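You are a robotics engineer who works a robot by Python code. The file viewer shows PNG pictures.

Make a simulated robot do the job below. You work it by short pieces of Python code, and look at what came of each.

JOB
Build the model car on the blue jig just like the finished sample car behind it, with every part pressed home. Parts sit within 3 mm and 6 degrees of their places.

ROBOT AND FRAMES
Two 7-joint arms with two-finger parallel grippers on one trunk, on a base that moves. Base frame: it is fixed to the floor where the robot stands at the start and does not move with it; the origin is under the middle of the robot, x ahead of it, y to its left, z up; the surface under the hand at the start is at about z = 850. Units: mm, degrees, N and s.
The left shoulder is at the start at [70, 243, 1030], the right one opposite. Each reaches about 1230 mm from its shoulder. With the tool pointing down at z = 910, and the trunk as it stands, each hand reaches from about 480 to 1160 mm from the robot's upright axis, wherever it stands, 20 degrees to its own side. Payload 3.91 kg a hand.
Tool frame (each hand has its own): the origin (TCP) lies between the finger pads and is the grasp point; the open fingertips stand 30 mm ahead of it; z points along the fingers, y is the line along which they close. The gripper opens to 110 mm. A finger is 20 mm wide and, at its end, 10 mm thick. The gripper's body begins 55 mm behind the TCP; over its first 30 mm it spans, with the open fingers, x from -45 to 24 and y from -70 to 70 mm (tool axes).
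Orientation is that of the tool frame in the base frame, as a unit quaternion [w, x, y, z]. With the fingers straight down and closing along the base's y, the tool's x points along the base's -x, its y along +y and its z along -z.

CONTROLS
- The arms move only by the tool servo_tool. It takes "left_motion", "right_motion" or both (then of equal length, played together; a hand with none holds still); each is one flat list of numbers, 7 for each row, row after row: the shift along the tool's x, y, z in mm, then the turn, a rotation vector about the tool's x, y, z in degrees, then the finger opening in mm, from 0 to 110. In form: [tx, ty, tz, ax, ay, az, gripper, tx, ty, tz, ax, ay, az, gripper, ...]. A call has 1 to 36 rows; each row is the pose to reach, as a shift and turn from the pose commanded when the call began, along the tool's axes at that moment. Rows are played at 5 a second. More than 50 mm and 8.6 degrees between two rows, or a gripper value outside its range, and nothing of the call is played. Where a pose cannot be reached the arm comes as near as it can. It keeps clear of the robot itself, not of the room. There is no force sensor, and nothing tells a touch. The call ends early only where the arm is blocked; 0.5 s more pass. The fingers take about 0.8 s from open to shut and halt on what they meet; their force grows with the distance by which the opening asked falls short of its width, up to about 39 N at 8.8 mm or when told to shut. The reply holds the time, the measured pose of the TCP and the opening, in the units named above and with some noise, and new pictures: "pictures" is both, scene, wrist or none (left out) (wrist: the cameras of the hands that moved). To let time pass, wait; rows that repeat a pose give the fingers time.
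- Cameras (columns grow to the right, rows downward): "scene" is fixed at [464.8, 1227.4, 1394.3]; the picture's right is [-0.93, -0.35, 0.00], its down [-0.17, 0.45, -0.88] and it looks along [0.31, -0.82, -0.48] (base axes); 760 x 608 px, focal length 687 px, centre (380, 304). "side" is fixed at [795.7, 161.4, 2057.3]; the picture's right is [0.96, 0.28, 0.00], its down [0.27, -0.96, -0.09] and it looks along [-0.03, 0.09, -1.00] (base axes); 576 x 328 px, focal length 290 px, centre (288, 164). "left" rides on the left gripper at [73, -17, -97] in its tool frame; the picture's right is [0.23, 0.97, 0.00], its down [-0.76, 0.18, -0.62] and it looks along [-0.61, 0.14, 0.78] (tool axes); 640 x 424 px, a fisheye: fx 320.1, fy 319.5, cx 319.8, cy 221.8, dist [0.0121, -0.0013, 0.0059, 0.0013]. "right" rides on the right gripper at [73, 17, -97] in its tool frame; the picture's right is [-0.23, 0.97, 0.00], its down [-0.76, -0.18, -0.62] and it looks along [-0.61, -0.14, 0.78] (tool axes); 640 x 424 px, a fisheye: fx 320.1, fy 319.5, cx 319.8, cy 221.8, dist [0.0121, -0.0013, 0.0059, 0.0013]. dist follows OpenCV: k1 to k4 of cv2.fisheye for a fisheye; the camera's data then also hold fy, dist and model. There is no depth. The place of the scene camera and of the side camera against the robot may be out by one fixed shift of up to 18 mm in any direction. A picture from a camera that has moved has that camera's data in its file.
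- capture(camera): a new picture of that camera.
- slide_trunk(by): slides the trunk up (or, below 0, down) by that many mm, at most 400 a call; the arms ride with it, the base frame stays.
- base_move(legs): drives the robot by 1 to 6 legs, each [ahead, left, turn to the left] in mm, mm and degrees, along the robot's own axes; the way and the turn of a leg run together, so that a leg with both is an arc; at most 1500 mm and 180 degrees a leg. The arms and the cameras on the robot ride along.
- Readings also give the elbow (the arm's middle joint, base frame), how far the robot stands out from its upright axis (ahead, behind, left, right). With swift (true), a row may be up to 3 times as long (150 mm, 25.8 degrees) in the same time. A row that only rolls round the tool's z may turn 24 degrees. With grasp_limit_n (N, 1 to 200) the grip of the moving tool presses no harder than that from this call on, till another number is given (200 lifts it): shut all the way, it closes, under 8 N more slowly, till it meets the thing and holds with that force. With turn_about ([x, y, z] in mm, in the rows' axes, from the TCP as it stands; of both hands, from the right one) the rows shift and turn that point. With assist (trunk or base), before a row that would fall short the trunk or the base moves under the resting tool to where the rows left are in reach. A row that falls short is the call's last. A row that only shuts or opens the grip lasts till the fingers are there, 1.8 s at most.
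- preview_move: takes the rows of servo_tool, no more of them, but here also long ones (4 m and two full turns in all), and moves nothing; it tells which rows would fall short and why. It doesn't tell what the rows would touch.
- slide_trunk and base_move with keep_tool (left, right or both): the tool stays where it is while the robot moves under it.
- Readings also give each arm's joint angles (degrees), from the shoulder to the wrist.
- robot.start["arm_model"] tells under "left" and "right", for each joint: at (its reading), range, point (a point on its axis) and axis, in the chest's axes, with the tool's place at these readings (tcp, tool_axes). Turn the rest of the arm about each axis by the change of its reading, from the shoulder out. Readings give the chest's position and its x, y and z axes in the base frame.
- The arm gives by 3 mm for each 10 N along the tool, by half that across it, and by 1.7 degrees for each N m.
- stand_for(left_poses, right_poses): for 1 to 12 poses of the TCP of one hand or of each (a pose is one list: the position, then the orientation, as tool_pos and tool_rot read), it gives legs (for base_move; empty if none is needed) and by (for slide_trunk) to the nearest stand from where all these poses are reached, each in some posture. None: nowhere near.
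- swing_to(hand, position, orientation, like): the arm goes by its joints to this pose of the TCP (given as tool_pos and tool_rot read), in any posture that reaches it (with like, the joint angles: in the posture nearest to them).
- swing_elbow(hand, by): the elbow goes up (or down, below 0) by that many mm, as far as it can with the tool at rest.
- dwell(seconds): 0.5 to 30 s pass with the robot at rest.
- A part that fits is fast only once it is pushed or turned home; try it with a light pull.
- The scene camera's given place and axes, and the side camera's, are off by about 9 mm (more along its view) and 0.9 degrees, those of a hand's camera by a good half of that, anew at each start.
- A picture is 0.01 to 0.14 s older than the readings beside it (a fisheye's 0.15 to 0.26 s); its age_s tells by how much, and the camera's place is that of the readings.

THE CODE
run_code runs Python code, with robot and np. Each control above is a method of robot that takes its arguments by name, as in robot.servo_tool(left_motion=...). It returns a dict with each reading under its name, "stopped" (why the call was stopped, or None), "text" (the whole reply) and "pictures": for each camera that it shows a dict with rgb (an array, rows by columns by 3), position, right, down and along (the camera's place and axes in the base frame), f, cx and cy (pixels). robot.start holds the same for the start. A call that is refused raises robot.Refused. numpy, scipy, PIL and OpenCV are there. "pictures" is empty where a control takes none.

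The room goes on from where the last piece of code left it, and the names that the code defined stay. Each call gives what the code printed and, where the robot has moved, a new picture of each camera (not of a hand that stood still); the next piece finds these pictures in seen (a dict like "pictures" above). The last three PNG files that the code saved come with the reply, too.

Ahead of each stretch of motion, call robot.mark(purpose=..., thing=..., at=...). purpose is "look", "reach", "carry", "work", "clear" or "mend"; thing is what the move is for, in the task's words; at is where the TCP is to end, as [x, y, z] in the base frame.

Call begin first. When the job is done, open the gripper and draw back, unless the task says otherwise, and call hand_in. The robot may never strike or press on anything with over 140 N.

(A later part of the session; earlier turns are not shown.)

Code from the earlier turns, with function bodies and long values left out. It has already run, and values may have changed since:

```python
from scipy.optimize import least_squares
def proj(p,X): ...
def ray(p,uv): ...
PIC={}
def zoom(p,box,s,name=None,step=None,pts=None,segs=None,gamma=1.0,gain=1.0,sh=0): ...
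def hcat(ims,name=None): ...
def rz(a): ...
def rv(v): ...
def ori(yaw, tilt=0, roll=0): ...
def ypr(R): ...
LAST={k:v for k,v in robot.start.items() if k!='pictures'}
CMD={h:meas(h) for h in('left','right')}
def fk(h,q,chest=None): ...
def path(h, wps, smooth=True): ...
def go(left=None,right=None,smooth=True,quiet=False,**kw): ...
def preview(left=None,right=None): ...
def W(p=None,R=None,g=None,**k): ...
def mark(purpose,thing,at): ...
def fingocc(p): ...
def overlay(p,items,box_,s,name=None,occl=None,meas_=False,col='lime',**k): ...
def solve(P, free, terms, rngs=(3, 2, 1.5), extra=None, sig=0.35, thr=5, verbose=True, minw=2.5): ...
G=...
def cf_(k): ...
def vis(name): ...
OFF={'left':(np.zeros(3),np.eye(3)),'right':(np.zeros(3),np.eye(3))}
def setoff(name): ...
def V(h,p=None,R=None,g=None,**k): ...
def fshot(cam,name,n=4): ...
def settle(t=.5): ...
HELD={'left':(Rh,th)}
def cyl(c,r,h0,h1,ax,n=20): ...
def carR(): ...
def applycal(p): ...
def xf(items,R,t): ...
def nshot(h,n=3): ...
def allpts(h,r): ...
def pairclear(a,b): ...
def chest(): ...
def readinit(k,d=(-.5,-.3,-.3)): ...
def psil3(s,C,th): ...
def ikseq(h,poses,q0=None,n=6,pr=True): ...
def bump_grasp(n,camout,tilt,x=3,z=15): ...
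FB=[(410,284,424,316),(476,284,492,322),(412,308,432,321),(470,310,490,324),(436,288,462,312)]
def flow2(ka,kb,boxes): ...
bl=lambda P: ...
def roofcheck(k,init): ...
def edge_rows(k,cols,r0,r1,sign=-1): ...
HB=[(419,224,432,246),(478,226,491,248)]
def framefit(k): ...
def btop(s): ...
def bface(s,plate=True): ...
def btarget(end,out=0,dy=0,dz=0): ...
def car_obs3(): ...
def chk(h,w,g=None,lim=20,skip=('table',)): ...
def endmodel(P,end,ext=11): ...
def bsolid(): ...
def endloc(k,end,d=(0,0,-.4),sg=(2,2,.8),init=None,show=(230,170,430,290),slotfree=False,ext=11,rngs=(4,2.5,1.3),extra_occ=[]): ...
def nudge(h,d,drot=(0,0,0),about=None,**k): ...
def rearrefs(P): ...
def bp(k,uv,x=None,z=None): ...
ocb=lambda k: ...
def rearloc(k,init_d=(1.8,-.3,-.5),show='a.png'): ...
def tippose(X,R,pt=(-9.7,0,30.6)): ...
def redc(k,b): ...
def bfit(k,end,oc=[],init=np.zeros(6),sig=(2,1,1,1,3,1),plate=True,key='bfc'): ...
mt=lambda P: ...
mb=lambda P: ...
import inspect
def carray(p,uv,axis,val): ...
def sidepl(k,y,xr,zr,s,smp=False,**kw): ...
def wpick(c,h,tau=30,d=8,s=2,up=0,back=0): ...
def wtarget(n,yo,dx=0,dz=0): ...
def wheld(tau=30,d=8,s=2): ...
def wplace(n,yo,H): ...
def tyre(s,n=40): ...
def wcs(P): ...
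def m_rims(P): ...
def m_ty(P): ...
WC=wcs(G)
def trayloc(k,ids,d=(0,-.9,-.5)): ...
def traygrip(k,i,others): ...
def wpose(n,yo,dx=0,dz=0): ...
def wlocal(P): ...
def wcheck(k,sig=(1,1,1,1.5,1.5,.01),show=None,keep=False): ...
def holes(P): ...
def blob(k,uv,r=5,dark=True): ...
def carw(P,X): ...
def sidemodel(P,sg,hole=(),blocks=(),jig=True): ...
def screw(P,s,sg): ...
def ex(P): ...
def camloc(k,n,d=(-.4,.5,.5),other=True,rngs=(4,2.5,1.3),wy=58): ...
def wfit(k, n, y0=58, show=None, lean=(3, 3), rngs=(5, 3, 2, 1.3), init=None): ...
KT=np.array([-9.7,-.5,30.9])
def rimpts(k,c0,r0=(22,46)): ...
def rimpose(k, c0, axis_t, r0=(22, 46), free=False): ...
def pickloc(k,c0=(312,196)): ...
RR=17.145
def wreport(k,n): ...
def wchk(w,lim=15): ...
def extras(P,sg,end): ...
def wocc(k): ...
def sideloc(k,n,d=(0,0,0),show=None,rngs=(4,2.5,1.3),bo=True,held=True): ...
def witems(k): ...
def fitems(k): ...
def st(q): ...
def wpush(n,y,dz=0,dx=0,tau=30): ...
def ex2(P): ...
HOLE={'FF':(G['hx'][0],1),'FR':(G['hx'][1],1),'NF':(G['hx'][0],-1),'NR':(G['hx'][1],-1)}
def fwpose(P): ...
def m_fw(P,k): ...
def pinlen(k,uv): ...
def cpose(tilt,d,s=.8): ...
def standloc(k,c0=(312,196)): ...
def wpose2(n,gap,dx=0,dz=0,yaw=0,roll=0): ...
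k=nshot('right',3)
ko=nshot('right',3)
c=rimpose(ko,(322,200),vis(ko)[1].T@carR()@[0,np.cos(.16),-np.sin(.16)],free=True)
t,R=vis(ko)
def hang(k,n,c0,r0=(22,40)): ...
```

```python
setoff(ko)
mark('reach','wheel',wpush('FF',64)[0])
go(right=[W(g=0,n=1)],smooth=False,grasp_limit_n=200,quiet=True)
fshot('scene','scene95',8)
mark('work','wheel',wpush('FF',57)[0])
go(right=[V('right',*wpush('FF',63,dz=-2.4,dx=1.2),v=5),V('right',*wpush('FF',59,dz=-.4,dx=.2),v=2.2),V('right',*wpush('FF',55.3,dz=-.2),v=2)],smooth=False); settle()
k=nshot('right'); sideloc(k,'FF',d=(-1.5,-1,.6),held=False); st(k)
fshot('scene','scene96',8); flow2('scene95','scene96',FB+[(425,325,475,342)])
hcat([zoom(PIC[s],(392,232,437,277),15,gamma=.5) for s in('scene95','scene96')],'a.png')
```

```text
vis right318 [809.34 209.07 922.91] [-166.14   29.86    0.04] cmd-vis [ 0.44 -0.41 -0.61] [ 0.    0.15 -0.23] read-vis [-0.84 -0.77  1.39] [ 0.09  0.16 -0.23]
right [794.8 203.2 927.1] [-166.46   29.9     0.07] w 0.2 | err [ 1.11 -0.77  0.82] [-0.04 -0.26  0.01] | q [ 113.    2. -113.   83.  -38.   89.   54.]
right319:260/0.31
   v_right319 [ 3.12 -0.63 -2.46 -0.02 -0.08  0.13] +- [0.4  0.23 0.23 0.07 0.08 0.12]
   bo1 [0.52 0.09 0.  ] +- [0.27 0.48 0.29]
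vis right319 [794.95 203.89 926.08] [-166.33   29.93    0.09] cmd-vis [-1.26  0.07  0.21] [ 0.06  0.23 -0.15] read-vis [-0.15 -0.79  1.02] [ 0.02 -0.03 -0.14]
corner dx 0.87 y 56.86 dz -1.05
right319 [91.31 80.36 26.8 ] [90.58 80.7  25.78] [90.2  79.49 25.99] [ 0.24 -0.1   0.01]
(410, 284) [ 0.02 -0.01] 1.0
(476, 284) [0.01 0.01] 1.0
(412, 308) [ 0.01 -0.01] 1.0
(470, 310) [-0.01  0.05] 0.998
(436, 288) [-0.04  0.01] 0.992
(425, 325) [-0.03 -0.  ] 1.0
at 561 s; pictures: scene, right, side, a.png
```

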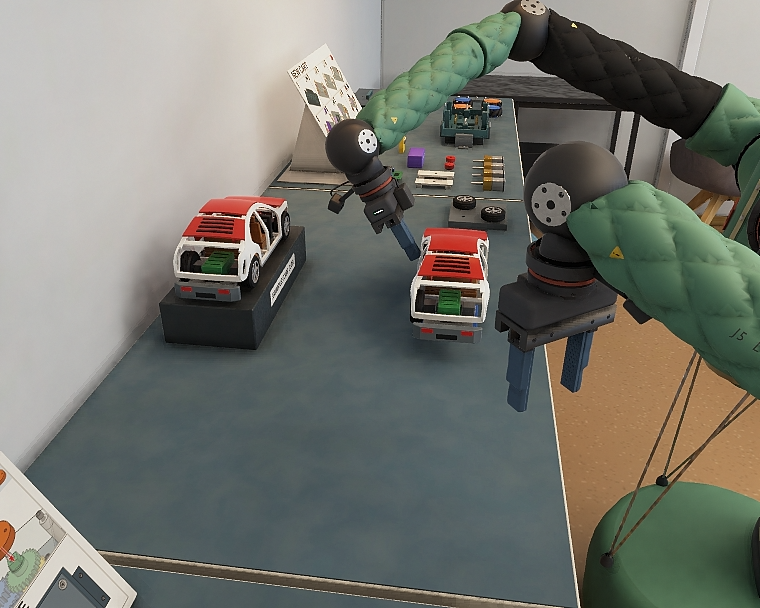

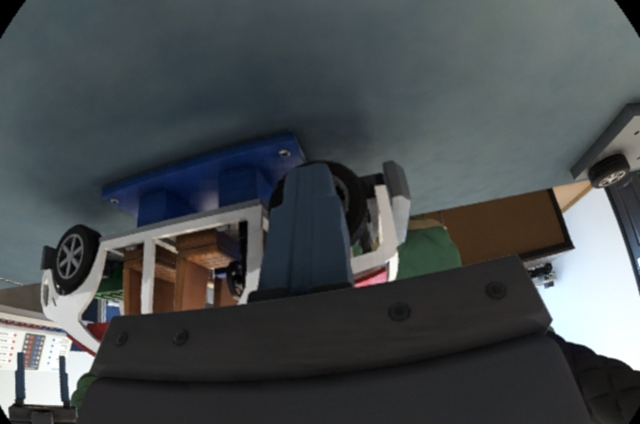

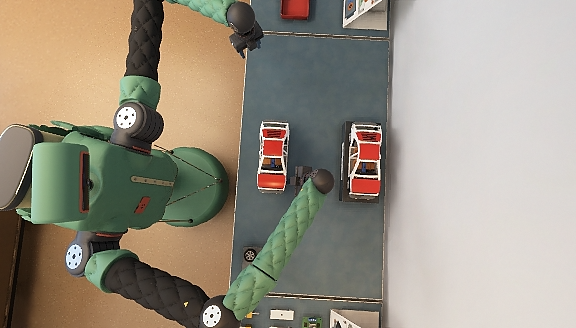

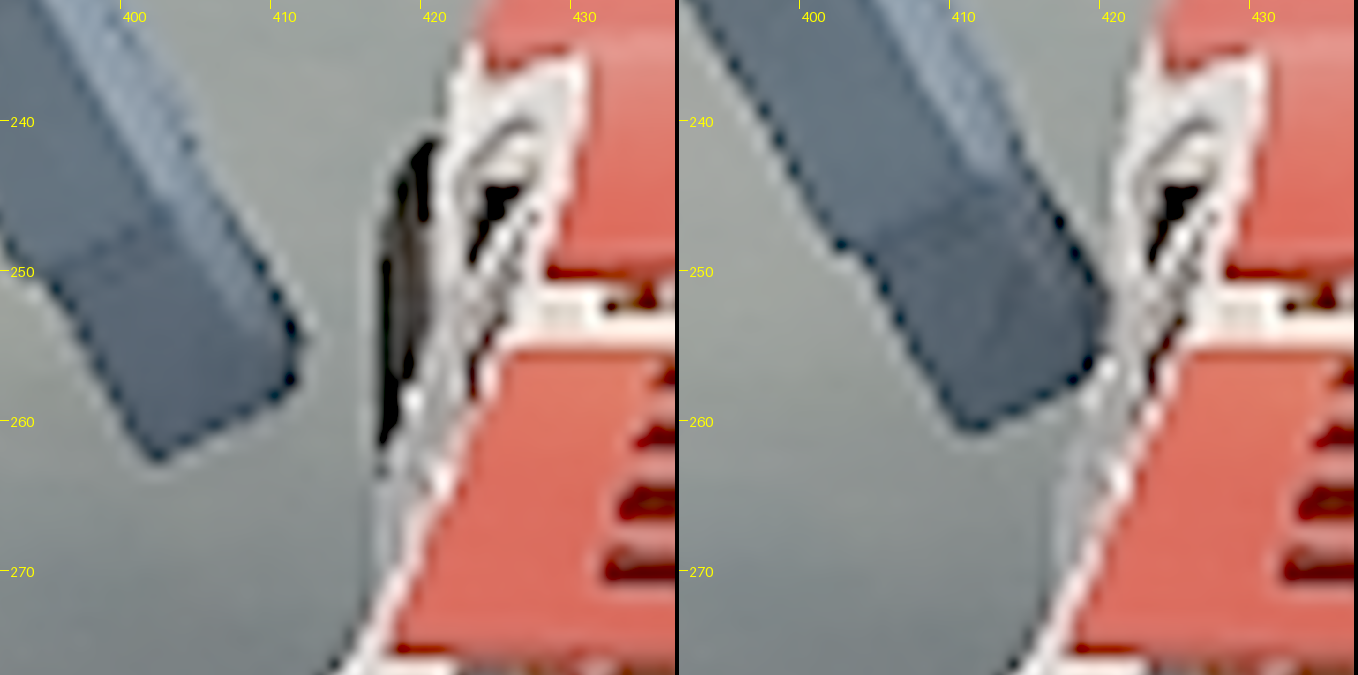

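```python
go(right=[nudge('right',[0,-5.6,-1.2],v=1.9)],smooth=False); settle()
k=nshot('right'); sideloc(k,'FF',d=(-1,-1,.9),held=False); st(k)
fshot('scene','scene97',6); flow2('scene95','scene97',FB+[(425,325,475,342)])
OFF['right']=(np.array([.3,.3,-.6]),rz(-.15))
mark('clear','wheel',wpush('FF',80,dz=8)[0])
go(right=[nudge('right',[0,8,1.6],v=4),V('right',*wpush('FF',66),v=9),V('right',*wpush('FF',80,dz=8),g=58,v=5)],smooth=False); settle(.8)
k=nshot('right'); print(k); sideloc(k,'FF',d=(-1.5,-1,.8),held=False); hang(k,'FF',(325,203)); wfit(k,'FF',55.5,lean=(4,4),show=(230,130,420,290),rngs=(2,1.3))
```

```text
right [793.7 202.  928.6] [-166.35   29.17    0.01] w 0.2 | err [ 5.45 -0.63  3.52] [ 0.18 -0.96  0.08] | q [ 114.    3. -113.   84.  -39.   88.   55.]
right320:258/0.30
   v_right320 [ 3.69  0.35 -2.26  0.01 -0.09  0.16] +- [0.39 0.21 0.23 0.07 0.08 0.11]
   bo1 [0.72 0.08 0.03] +- [0.25 0.48 0.29]
vis right320 [794.69 203.12 927.35] [-166.34   29.1     0.13] cmd-vis [-6.44 -0.49 -2.27] [-0.1   1.05 -0.16] read-vis [-0.99 -1.12  1.25] [ 0.1  -0.02 -0.07]
corner dx 1.58 y 56.74 dz -0.12
right320 [92.12 79.03 28.3 ] [91.27 80.26 27.05] [90.2  73.89 24.79] [ 1.09 -0.06  0.09]
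(410, 284) [-0.01 -0.03] 0.999
(476, 284) [-0.03 -0.03] 0.999
(412, 308) [ 0.01 -0.02] 1.0
(470, 310) [-0.06 -0.01] 0.999
(436, 288) [-0.02  0.02] 0.994
(425, 325) [-0.05 -0.01] 0.999
right [814.8 209.5 935.3] [-166.36   30.13    0.13] w 58.5 | err [-2.73 -1.07  0.79] [-0.14  0.1   0.06] | q [ 113.    1. -113.   79.  -38.   92.   53.]
right321
right321:188/0.29
   v_right321 [ 2.62  1.38 -2.52 -0.05 -0.05  0.1 ] +- [0.47 0.32 0.29 0.08 0.09 0.13]
   bo1 [0. 0. 0.] +- [0.6 0.6 0.4]
vis right321 [816.87 210.49 934.58] [-166.27   30.02    0.24] cmd-vis [ 0.67  0.08 -0.07] [ 0.2   0.03 -0.2 ] read-vis [-2.07 -0.99  0.62] [ 0.06  0.13 -0.14]
corner dx -0.20 y 79.69 dz 7.48
rms 0.12 face: dx -0.11 y 55.20 dz -0.40  lean x 0.4 z -0.5 | at mouth dx -0.24 dz -0.26
right321:52/0.15
   wf [55.26 -0.23  0.75  0.02  0.03] +- [0.38 0.54 0.45 0.19 0.18]
at 565 s; pictures: scene, right, side, a.png
```

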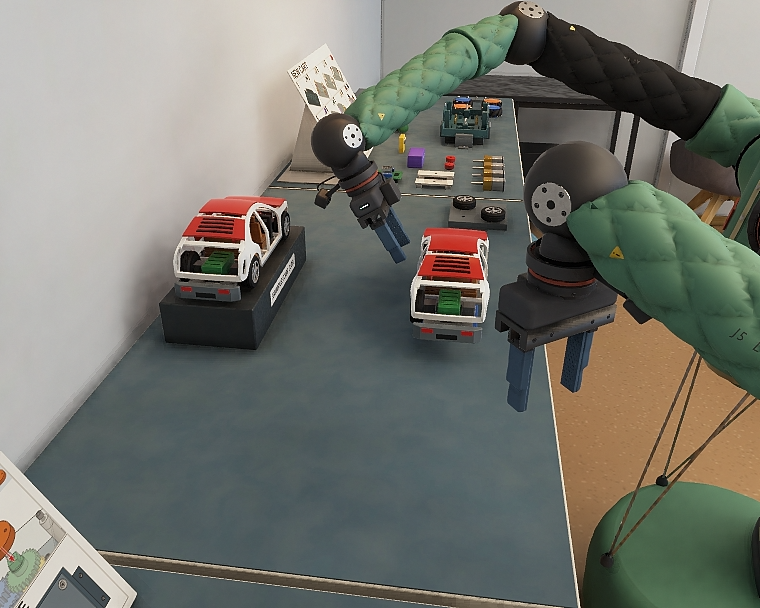

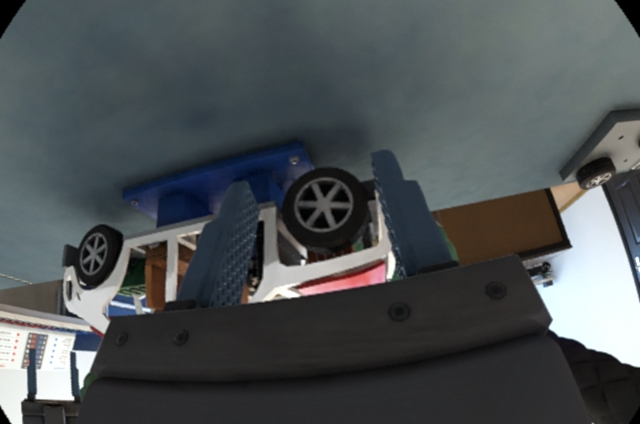

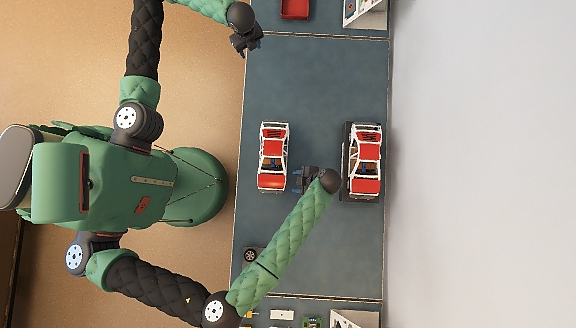

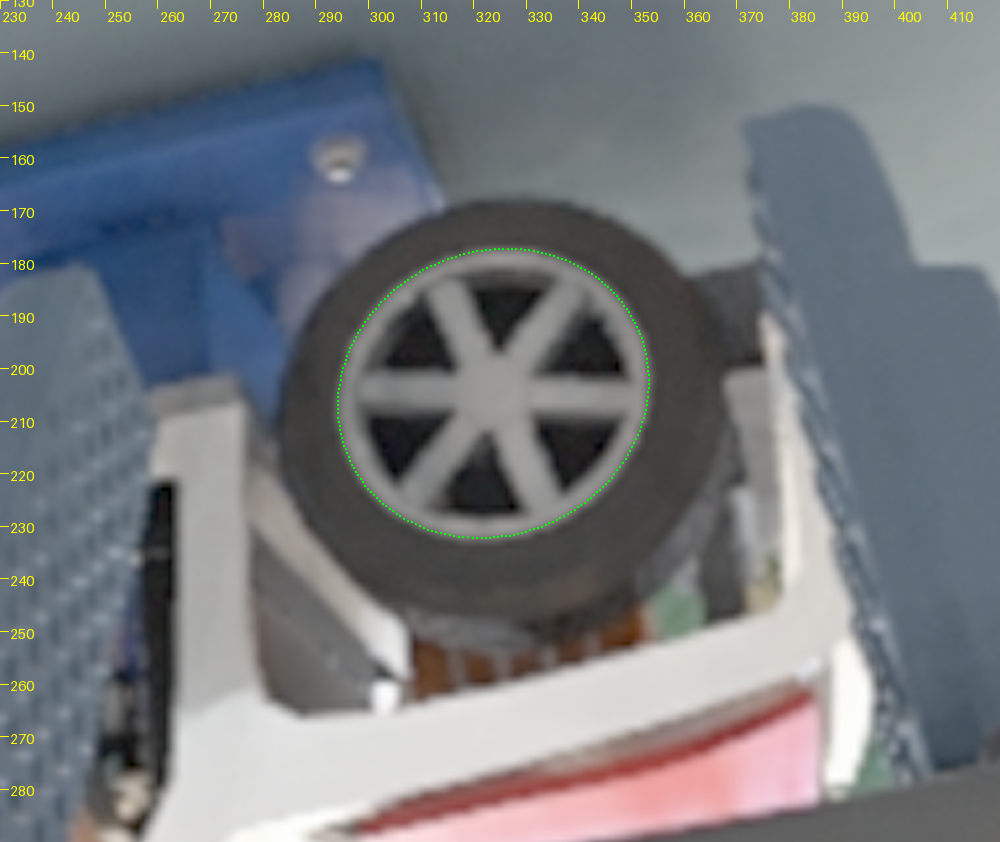

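```python
ON=['FR','FF']
p0,R0=CMD['right']
OFF['right']=(np.array([.6,1.2,-2.2]),rv(np.array([.05,0,-.15])))
pP,RP=wpick(WC[2],58.25,up=17,s=.8)
wr=[W(p0+[16,-14,30],v=26),W((826,60,985),ori(-150,-12)),V('right',pP+[6,40,34],ori(234,-55)),V('right',pP,RP,v=20,w=5)]
print(len(path('right',wr))); chk('right',wr,lim=22); preview(right=wr)
mark('reach','wheel',pP)
go(right=wr); settle()
k=nshot('right'); print(k); Rw,c,e=pickloc(k,(322,211))
```

```text
18
right [830. 129. 975.] [(20.8, 'fing', 'c_low')]
right [ 782. -177.  918.] [(14.0, 'fing', 'tray')]
right [ 781. -184.  911.] [(8.3, 'fing', 'tray'), (21.5, 'body', 'tray')]
right every row is in reach
right [ 780.8 -184.6  914.5] [-121.95  -60.11    0.  ] w 58.5 | err [ 0.06 -0.67  3.06] [ 0.04 -0.06 -0.06] | q [ 117.   68. -123.  131.  -94.   18.    7.]
right322
rim rms 0.11 centre [-19.68  -0.87  34.38] lean [-0.  0.]
corner: s 1.96 lat -0.37 d -10.38
at 570 s; pictures: scene, right, side
```

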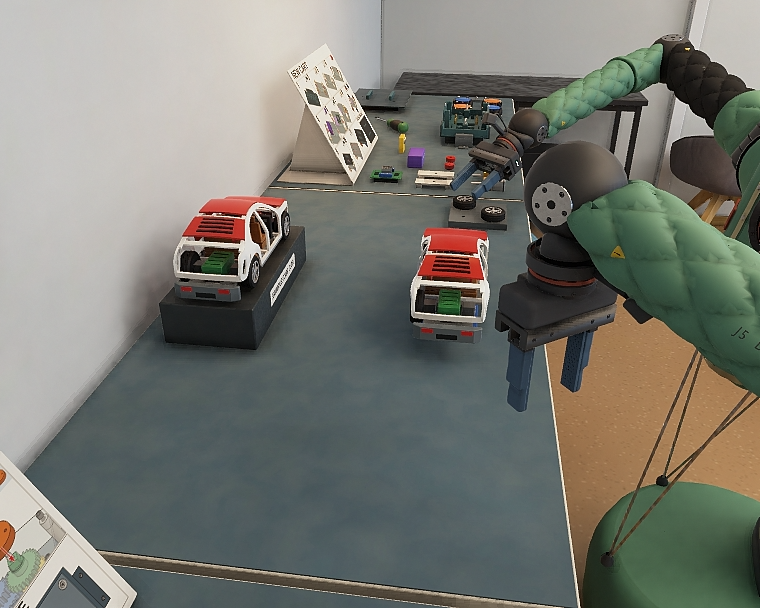

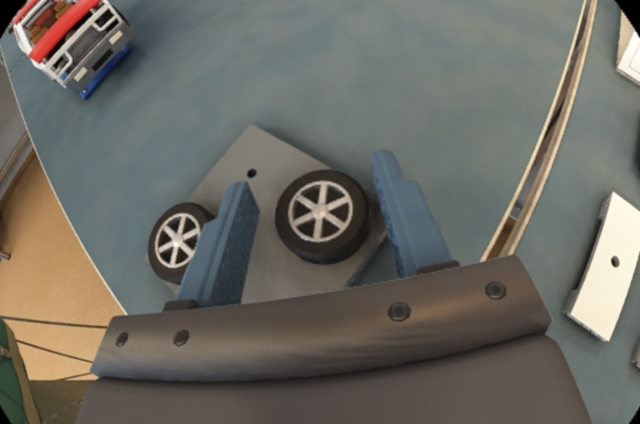

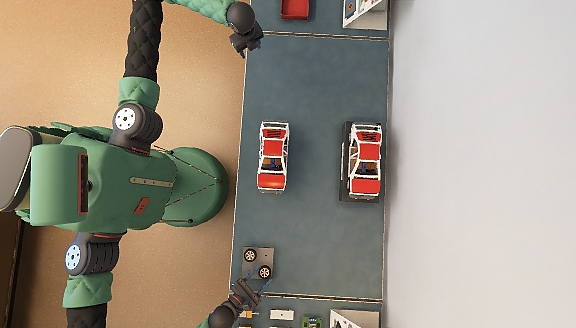

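```python
def pickmove(e,d=6.5,s=.9,**kw):
    p0,R0=CMD['right']; Rh=rz(58.25); return W(p0+Rh@[s-e[0],-e[1],-d-e[2]],**kw)
go(right=[pickmove(e,v=7)]); settle()
k=nshot('right'); Rw,c,e=pickloc(k)
```

```text
right [ 780.3 -186.   895.9] [-121.95  -60.11    0.  ] w 58.5 | err [ 0.43 -1.36  1.34] [ 0.04 -0.06 -0.06] | q [ 115.   68. -123.  131.  -97.   17.    8.]
rim rms 0.11 centre [-3.89 -0.81 26.95] lean [-0.  0.]
corner: s 0.53 lat -0.31 d 7.01
at 571 s; pictures: scene, right, side
```

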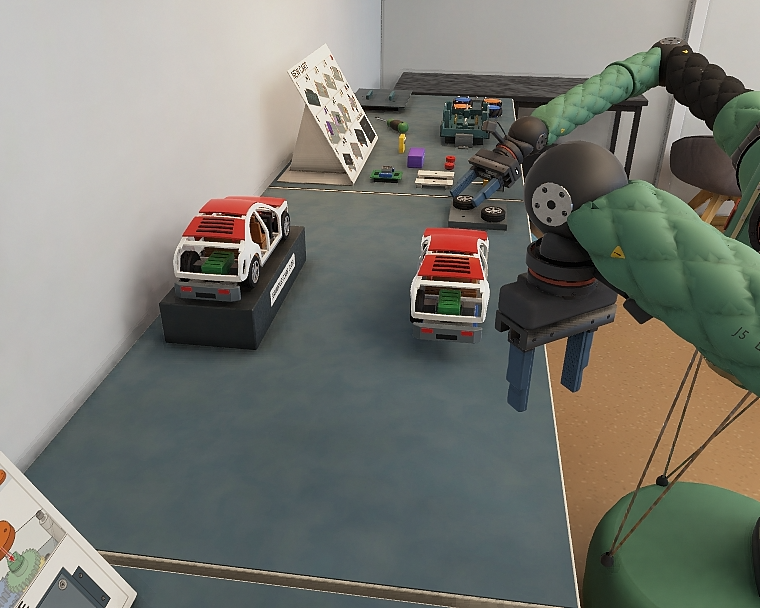

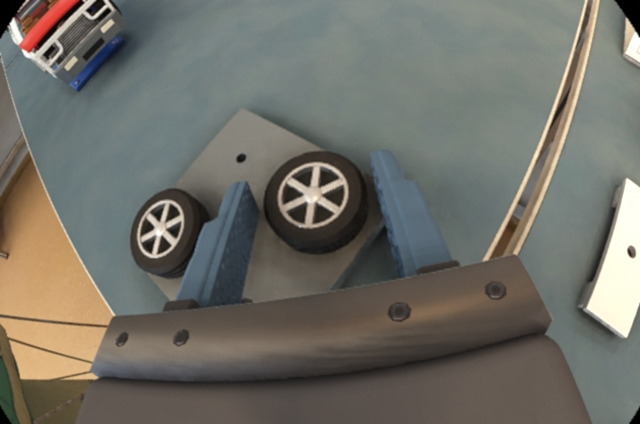

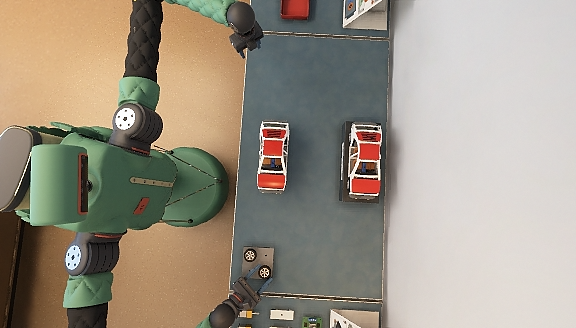

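```python
go(right=[W(g=0,n=1)],smooth=False,grasp_limit_n=25); settle()
k=nshot('right',4); kg=k; Rw,c,e=pickloc(k); HELD['right']=(Rw,c); rimpose(k,(312,196),Rw[:,2],free=True)
p0,R0=CMD['right']; OFF['right']=(np.array([1.,1.2,-1.2]),rz(-.2))
pL,RL_=wpose2('NR',24,0,66)
wr=[W(p0+[0,0,22],v=8),W(p0+[-6,12,58],v=30),V('right',(690,-30,1000),ori(-75,-25)),V('right',(598,150,1012),ori(-12,16)),V('right',pL,RL_,v=36)]
print(pL,ypr(RL_),len(path('right',wr))); chk('right',wr,51,lim=30); wchk(wr[:],12); preview(right=wr)
q=ikseq('right',[(w['p'],w.get('R',R0)) for w in wr],n=10)
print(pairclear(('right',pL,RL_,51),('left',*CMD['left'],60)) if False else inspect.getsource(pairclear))
```

```text
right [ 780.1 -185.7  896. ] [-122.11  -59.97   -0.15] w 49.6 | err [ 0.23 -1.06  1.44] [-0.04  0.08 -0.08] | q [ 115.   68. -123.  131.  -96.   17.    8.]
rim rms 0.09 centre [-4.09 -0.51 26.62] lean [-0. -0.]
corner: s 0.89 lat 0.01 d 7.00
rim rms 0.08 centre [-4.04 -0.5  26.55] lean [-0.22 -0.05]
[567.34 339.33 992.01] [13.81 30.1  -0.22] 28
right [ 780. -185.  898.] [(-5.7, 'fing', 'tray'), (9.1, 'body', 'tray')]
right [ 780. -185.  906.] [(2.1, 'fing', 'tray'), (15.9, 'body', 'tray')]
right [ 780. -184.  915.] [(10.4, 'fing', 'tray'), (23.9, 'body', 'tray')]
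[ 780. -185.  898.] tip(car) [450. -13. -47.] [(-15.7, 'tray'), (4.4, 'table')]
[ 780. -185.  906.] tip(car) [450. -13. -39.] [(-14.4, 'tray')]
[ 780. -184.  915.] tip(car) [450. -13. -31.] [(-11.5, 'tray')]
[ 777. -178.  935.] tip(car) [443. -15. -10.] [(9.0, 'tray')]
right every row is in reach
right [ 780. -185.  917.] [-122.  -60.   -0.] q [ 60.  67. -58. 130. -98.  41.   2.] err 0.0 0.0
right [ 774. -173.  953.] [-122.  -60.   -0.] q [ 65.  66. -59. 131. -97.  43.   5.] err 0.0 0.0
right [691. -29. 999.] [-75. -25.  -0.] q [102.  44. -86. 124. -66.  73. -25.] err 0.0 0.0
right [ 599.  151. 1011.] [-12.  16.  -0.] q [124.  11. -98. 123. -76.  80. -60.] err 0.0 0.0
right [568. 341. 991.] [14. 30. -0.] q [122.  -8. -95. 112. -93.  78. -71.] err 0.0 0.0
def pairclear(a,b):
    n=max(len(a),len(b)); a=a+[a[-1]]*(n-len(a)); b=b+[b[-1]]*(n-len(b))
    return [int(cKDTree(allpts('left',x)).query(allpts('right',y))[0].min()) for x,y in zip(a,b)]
at 573 s; pictures: scene, right, side
```

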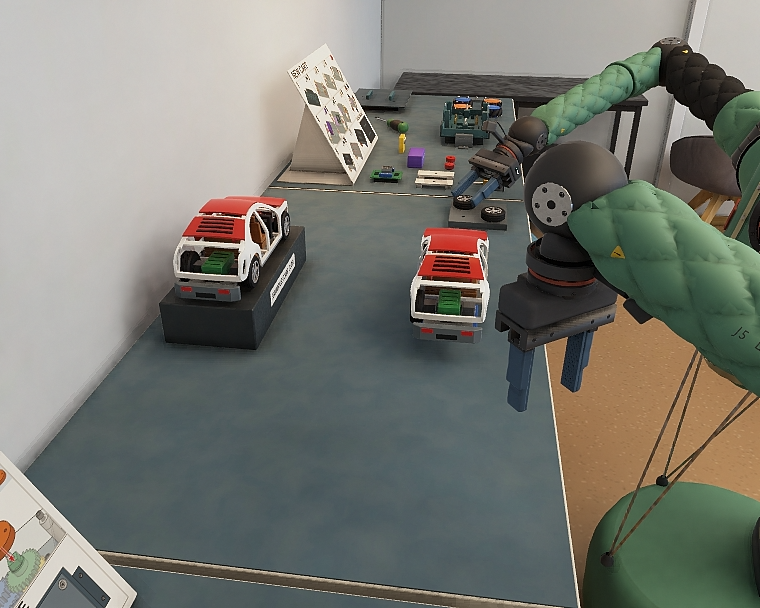

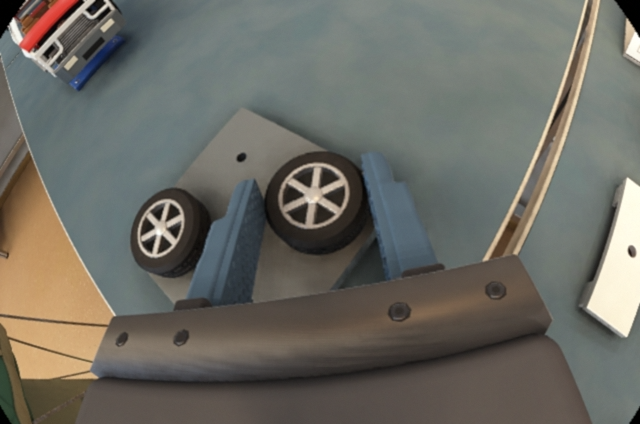

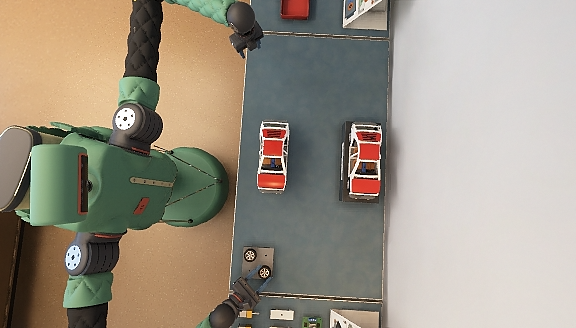

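```python
JL=fk('left',LAST['left_joint angles'],chest())[2]; print(JL.round())
rows=path('right',wr); print(min(pairclear([(*CMD['left'],60)],rows)))
P=allpts('right',rows[-1]); print([int(min(np.linalg.norm(P-(JL[i]+(JL[j]-JL[i])*s),axis=1).min() for s in np.linspace(0,1,15))) for i,j in((1,3),(3,5))])
mark('carry','wheel',pL)
go(right=wr); settle()
k=nshot('right',4); print(k); kn=k; rimpose(k,(312,196),HELD['right'][0][:,2],free=True)
G['v_'+k]=readinit(k,(-.5,0,.5)); applycal(PIC[k])
overlay(PIC[k],sidemodel(G,-1,(1,-1),(1,-1))+extras(G,-1,-1),(20,80,430,260),1700,'a.png',gamma=.55,occl=[])
```

```text
[[ 191.  154. 1029.]
 [ 191.  241. 1030.]
 [ 138.  394. 1018.]
 [  46.  763. 1008.]
 [ 194.  746. 1077.]
 [ 487.  636. 1209.]
 [ 487.  636. 1154.]]
147
[237, 247]
right [567.1 340.6 993. ] [13.83 29.88 -0.12] w 49.6 | err [-1.24  0.07  2.19] [0.03 0.23 0.26] | q [132.  -9. -99. 114. -87.  69. -70.]
right325
rim rms 0.09 centre [-4.07 -0.46 26.53] lean [-0.24 -0.37]
at 580 s; pictures: scene, right, side, a.png
```

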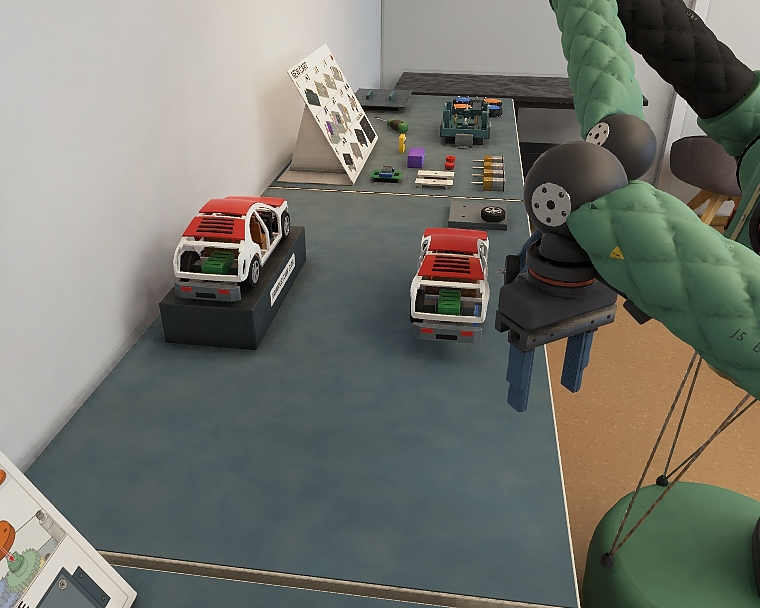

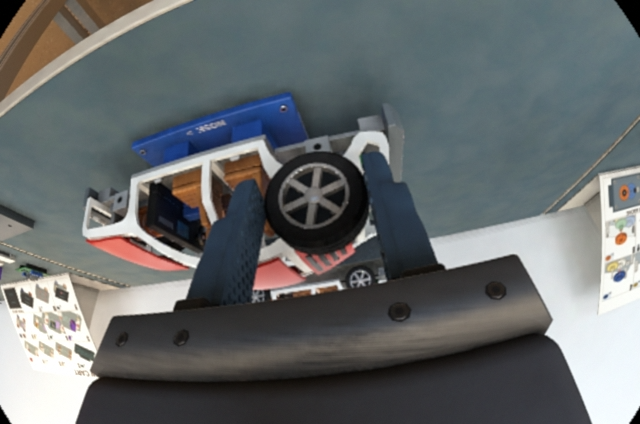

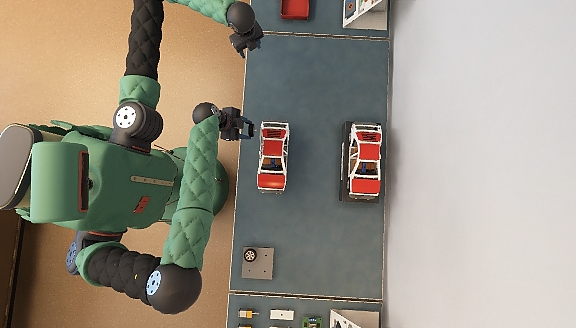

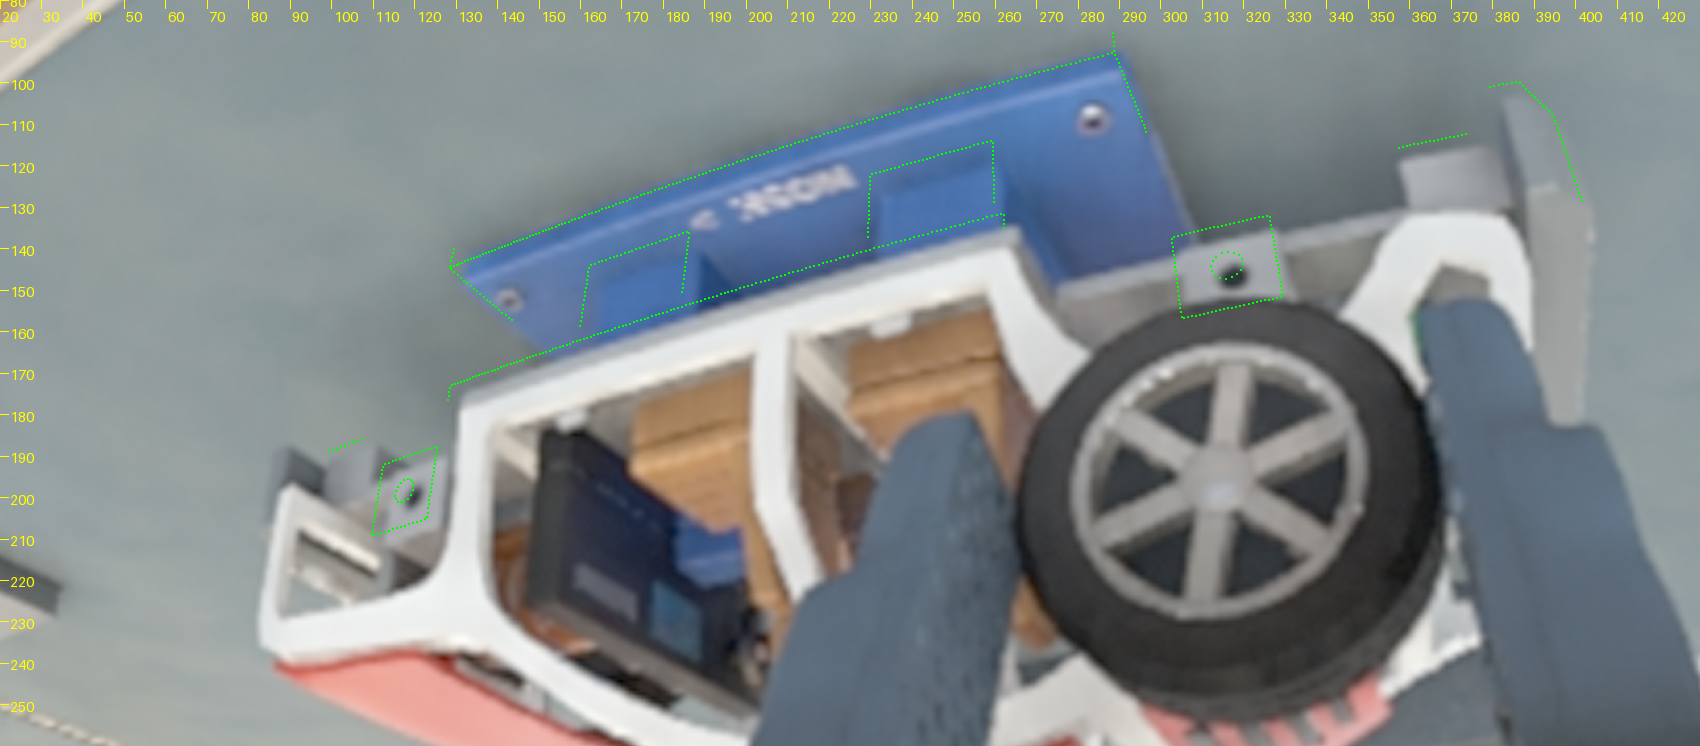

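```python
FARCAL={n:G[n].copy() for n in('jd','jg2','bo1','bo-1')}
nR=blob(kn,(317.3,146.3),6); nF=blob(kn,(119.3,199.7),4); print(nR,nF)
k=kn; v0=readinit(k,(-.5,0,.5)); G['v_'+k]=v0.copy(); applycal(PIC[k]); on1=wocc(k)
exn=lambda P:np.r_[(proj(cf_(kn)(P),carw(P,[P['hx'][1],-37.74,P['hz'][0]]))[0]-nR)/.12,(proj(cf_(kn)(P),carw(P,[P['hx'][0],-37.74,P['hz'][0]]))[0]-nF)/.2]
s=least_squares(lambda v:(G.__setitem__('v_'+k,v),np.r_[exn(G),(v-v0)/[3,3,3,.1,.1,.2]])[1],v0); G['v_'+k]=s.x; applycal(PIC[k])
G['bo-1']=np.zeros(3)
solve(G,{'v_'+k:((3,3,3,.1,.1,.2),v0),'jd':((.4,.4,.3,.1),FARCAL['jd']),'jg2':(.3,FARCAL['jg2']),'bo-1':((.7,.7,.5),np.zeros(3))},[(k,cf_(k),lambda P:sidemodel(P,-1,(),(1,-1))+extras(P,-1,-1),on1)],(2.5,2,1.3),thr=3,extra=exn); applycal(PIC[k]); setoff(k); print(exn(G)); wreport(k,'NR')
overlay(PIC[k],sidemodel(G,-1,(1,-1),(1,-1))+extras(G,-1,-1),(70,80,430,230),1700,'a.png',gamma=.55,occl=[])
```

```text
[317.55 149.28] [119.82 199.89]
right325:215/0.75
   v_right325 [-5.12 -1.78 -2.74 -0.27 -0.01  0.6 ] +- [0.44 0.32 0.35 0.08 0.1  0.12]
   jd [-0.34 -0.1  -0.47  0.23] +- [0.32 0.19 0.26 0.09]
   jg2 [79.59 45.28  6.26 21.96 49.16 29.15 46.43] +- [0.21 0.25 0.26 0.2  0.2  0.26 0.3 ]
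   bo-1 [ 0.   -0.05  0.03] +- [0.7  0.58 0.44]
vis right325 [562.91 339.71 991.18] [14.53 29.93 -0.39] cmd-vis [ 5.43  0.82 -0.37] [ 0.18 -0.13 -0.83] read-vis [4.09 1.39 1.72] [ 0.14 -0.02 -0.71]
[ 0.1  -1.91  0.71  1.58]
face y 95.41 | tip gap 28.27 dx -1.89 dz 65.04 | axis lean x 0.63 z 0.17 deg
at 580 s; pictures: a.png
```

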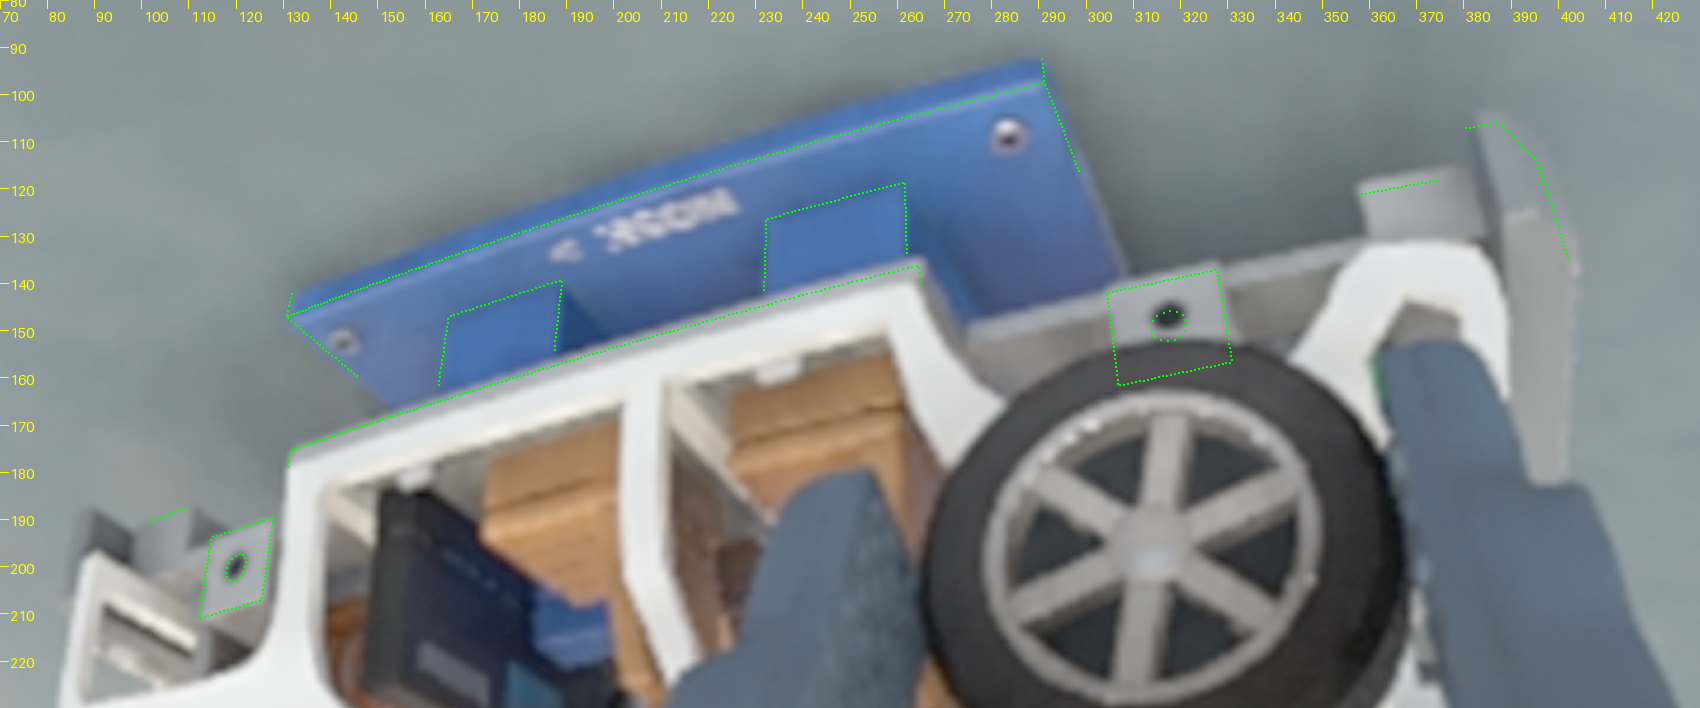

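```python
nR=blob(kn,(317.5,146.5),4); print(nR, blob(kn,(317.5,146.5),5))
for n in FARCAL: G[n]=FARCAL[n].copy()
s=least_squares(lambda v:(G.__setitem__('v_'+k,v),np.r_[exn(G),(v-v0)/[3,3,3,.1,.1,.2]])[1],v0); G['v_'+k]=s.x; applycal(PIC[k])
G['bo-1']=np.zeros(3)
solve(G,{'v_'+k:((3,3,3,.1,.1,.2),v0),'jd':((.4,.4,.3,.1),FARCAL['jd']),'jg2':(.3,FARCAL['jg2']),'bo-1':((.7,.7,.5),np.zeros(3))},[(k,cf_(k),lambda P:sidemodel(P,-1,(),(1,-1))+extras(P,-1,-1),on1)],(2.5,2,1.3),thr=3,extra=exn); applycal(PIC[k]); setoff(k); print(exn(G)); wreport(k,'NR')
overlay(PIC[k],sidemodel(G,-1,(1,-1),(1,-1))+extras(G,-1,-1),(70,80,430,230),1700,'a.png',gamma=.55,occl=[])
```

```text
[317.48 146.88] [317.46 147.08]
right325:230/0.17
   v_right325 [-3.35 -1.48 -2.15 -0.03  0.03  0.11] +- [0.4  0.3  0.34 0.08 0.1  0.11]
   jd [-0.02  0.01 -0.35  0.18] +- [0.31 0.19 0.26 0.08]
   jg2 [79.47 44.93  6.38 21.98 49.19 29.31 46.43] +- [0.21 0.25 0.26 0.21 0.2  0.27 0.3 ]
   bo-1 [0.88 0.13 0.03] +- [0.41 0.56 0.44]
vis right325 [564.68 339.99 991.78] [13.9  29.95 -0.11] cmd-vis [ 3.66  0.53 -0.96] [-0.06 -0.17 -0.34] read-vis [2.32 1.11 1.12] [-0.1  -0.05 -0.22]
[0.3  0.24 1.31 1.46]
face y 93.61 | tip gap 26.47 dx -1.43 dz 65.65 | axis lean x 0.14 z 0.15 deg
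at 580 s; pictures: a.png
```

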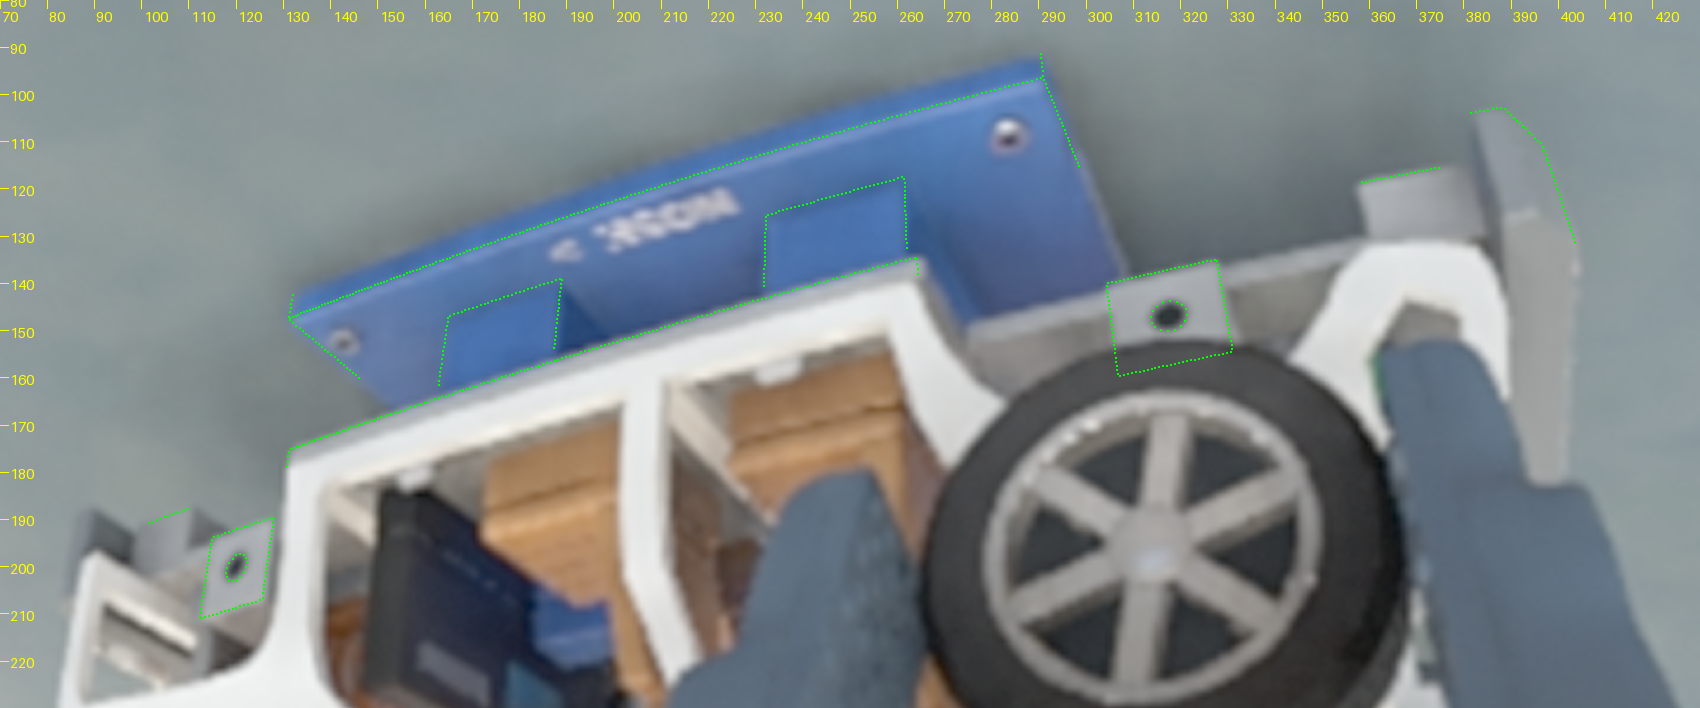

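```python
yw=-4.5
wr=[V('right',*wpose2('NR',24,0,24,yw),v=24),V('right',*wpose2('NR',16,0,4,yw),v=14),V('right',*wpose2('NR',10,0,0,yw),v=7),V('right',*wpose2('NR',3.5,0,0,yw),v=5)]
chk('right',wr,51,lim=8); preview(right=wr)
mark('carry','wheel',wpose2('NR',3.5,0,0,yw)[0])
go(right=wr); settle()
def sideloc(k,n,d=(0,0,0),show=None,rngs=(4,2.5,1.3),bo=True,held=True,bo0=None):
    x,sg=HOLE[n]; end=int(np.sign(x)); v0=readinit(k,d); G['v_'+k]=v0.copy(); applycal(PIC[k])
    oc=wocc(k) if held else fingocc(PIC[k])+xf([cyl((0,0),26,-16,0,2,24)],*wtarget(n,57))
    on=n[0]+('F' if n[1]=='R' else 'R') in ON; ob=() if on else (-end,)
    def mf(P):
        s=sidemodel(P,sg,ob,ob)
        if on: s=[it for i,it in enumerate(s) if i!=(3 if end>0 else 4)]
        return s+extras(P,sg,end)[:None if bo else -1]
    fr={'v_'+k:((2,2,2,.1,.1,.2),v0)}
    if bo: fr['bo'+str(end)]=((.3,.3,.2),BO[end].copy())
    solve(G,fr,[(k,cf_(k),mf,oc)],rngs,thr=3); applycal(PIC[k]); setoff(k)
    if show: overlay(PIC[k],mf(G),show,1700,'a.png',gamma=.55,occl=oc)
    if held: return wreport(k,n)
    t,R=vis(k); c=(t+R@KT-G['car'][:3])@carR(); print('corner dx %.2f y %.2f dz %.2f'%(c[0]-x,sg*c[1],c[2]-4.9)); return c
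BO={-1:G['bo-1'].copy(),1:np.array([.6,0,0.])}
k=nshot('right',4); print(k); rimpose(k,(312,196),HELD['right'][0][:,2],free=True)
e=sideloc(k,'NR',d=(2.3,1.1,1.1),show=(20,110,440,310)); st(k)
fshot('scene','scene98',8)
```

```text
right [588. 348. 925.] [(5.8, 'fing', 'c_low')]
right [590. 348. 925.] [(3.4, 'fing', 'c_low')]
right every row is in reach
right [589.5 346.4 925.9] [ 9.11 30.2  -0.32] w 49.6 | err [-0.76 -1.9   0.84] [-0.01  0.05  0.09] | q [ 129.  -12. -105.  112.  -91.   67.  -63.]
right326
rim rms 0.10 centre [-4.11 -0.46 26.56] lean [-0.32 -0.25]
right326:211/0.19
   v_right326 [-0.98 -0.82 -2.11 -0.02  0.02  0.14] +- [0.42 0.26 0.26 0.08 0.09 0.12]
   bo-1 [0.89 0.07 0.08] +- [0.26 0.3  0.2 ]
vis right326 [587.16 345.85 925.39] [ 9.06 29.99 -0.18] cmd-vis [ 3.11  2.45 -0.34] [-0.07 -0.27 -0.1 ] read-vis [2.54 0.65 0.61] [-0.08 -0.22 -0.01]
face y 70.52 | tip gap 3.48 dx 2.17 dz -0.71 | axis lean x -4.73 z 0.11 deg
right326 [-96.87 -84.62  25.87] [-96.84 -87.25  25.26] [-98.48 -83.65  24.93] [-0.05  0.    0.09]
at 582 s; pictures: scene, right, side, a.png
```

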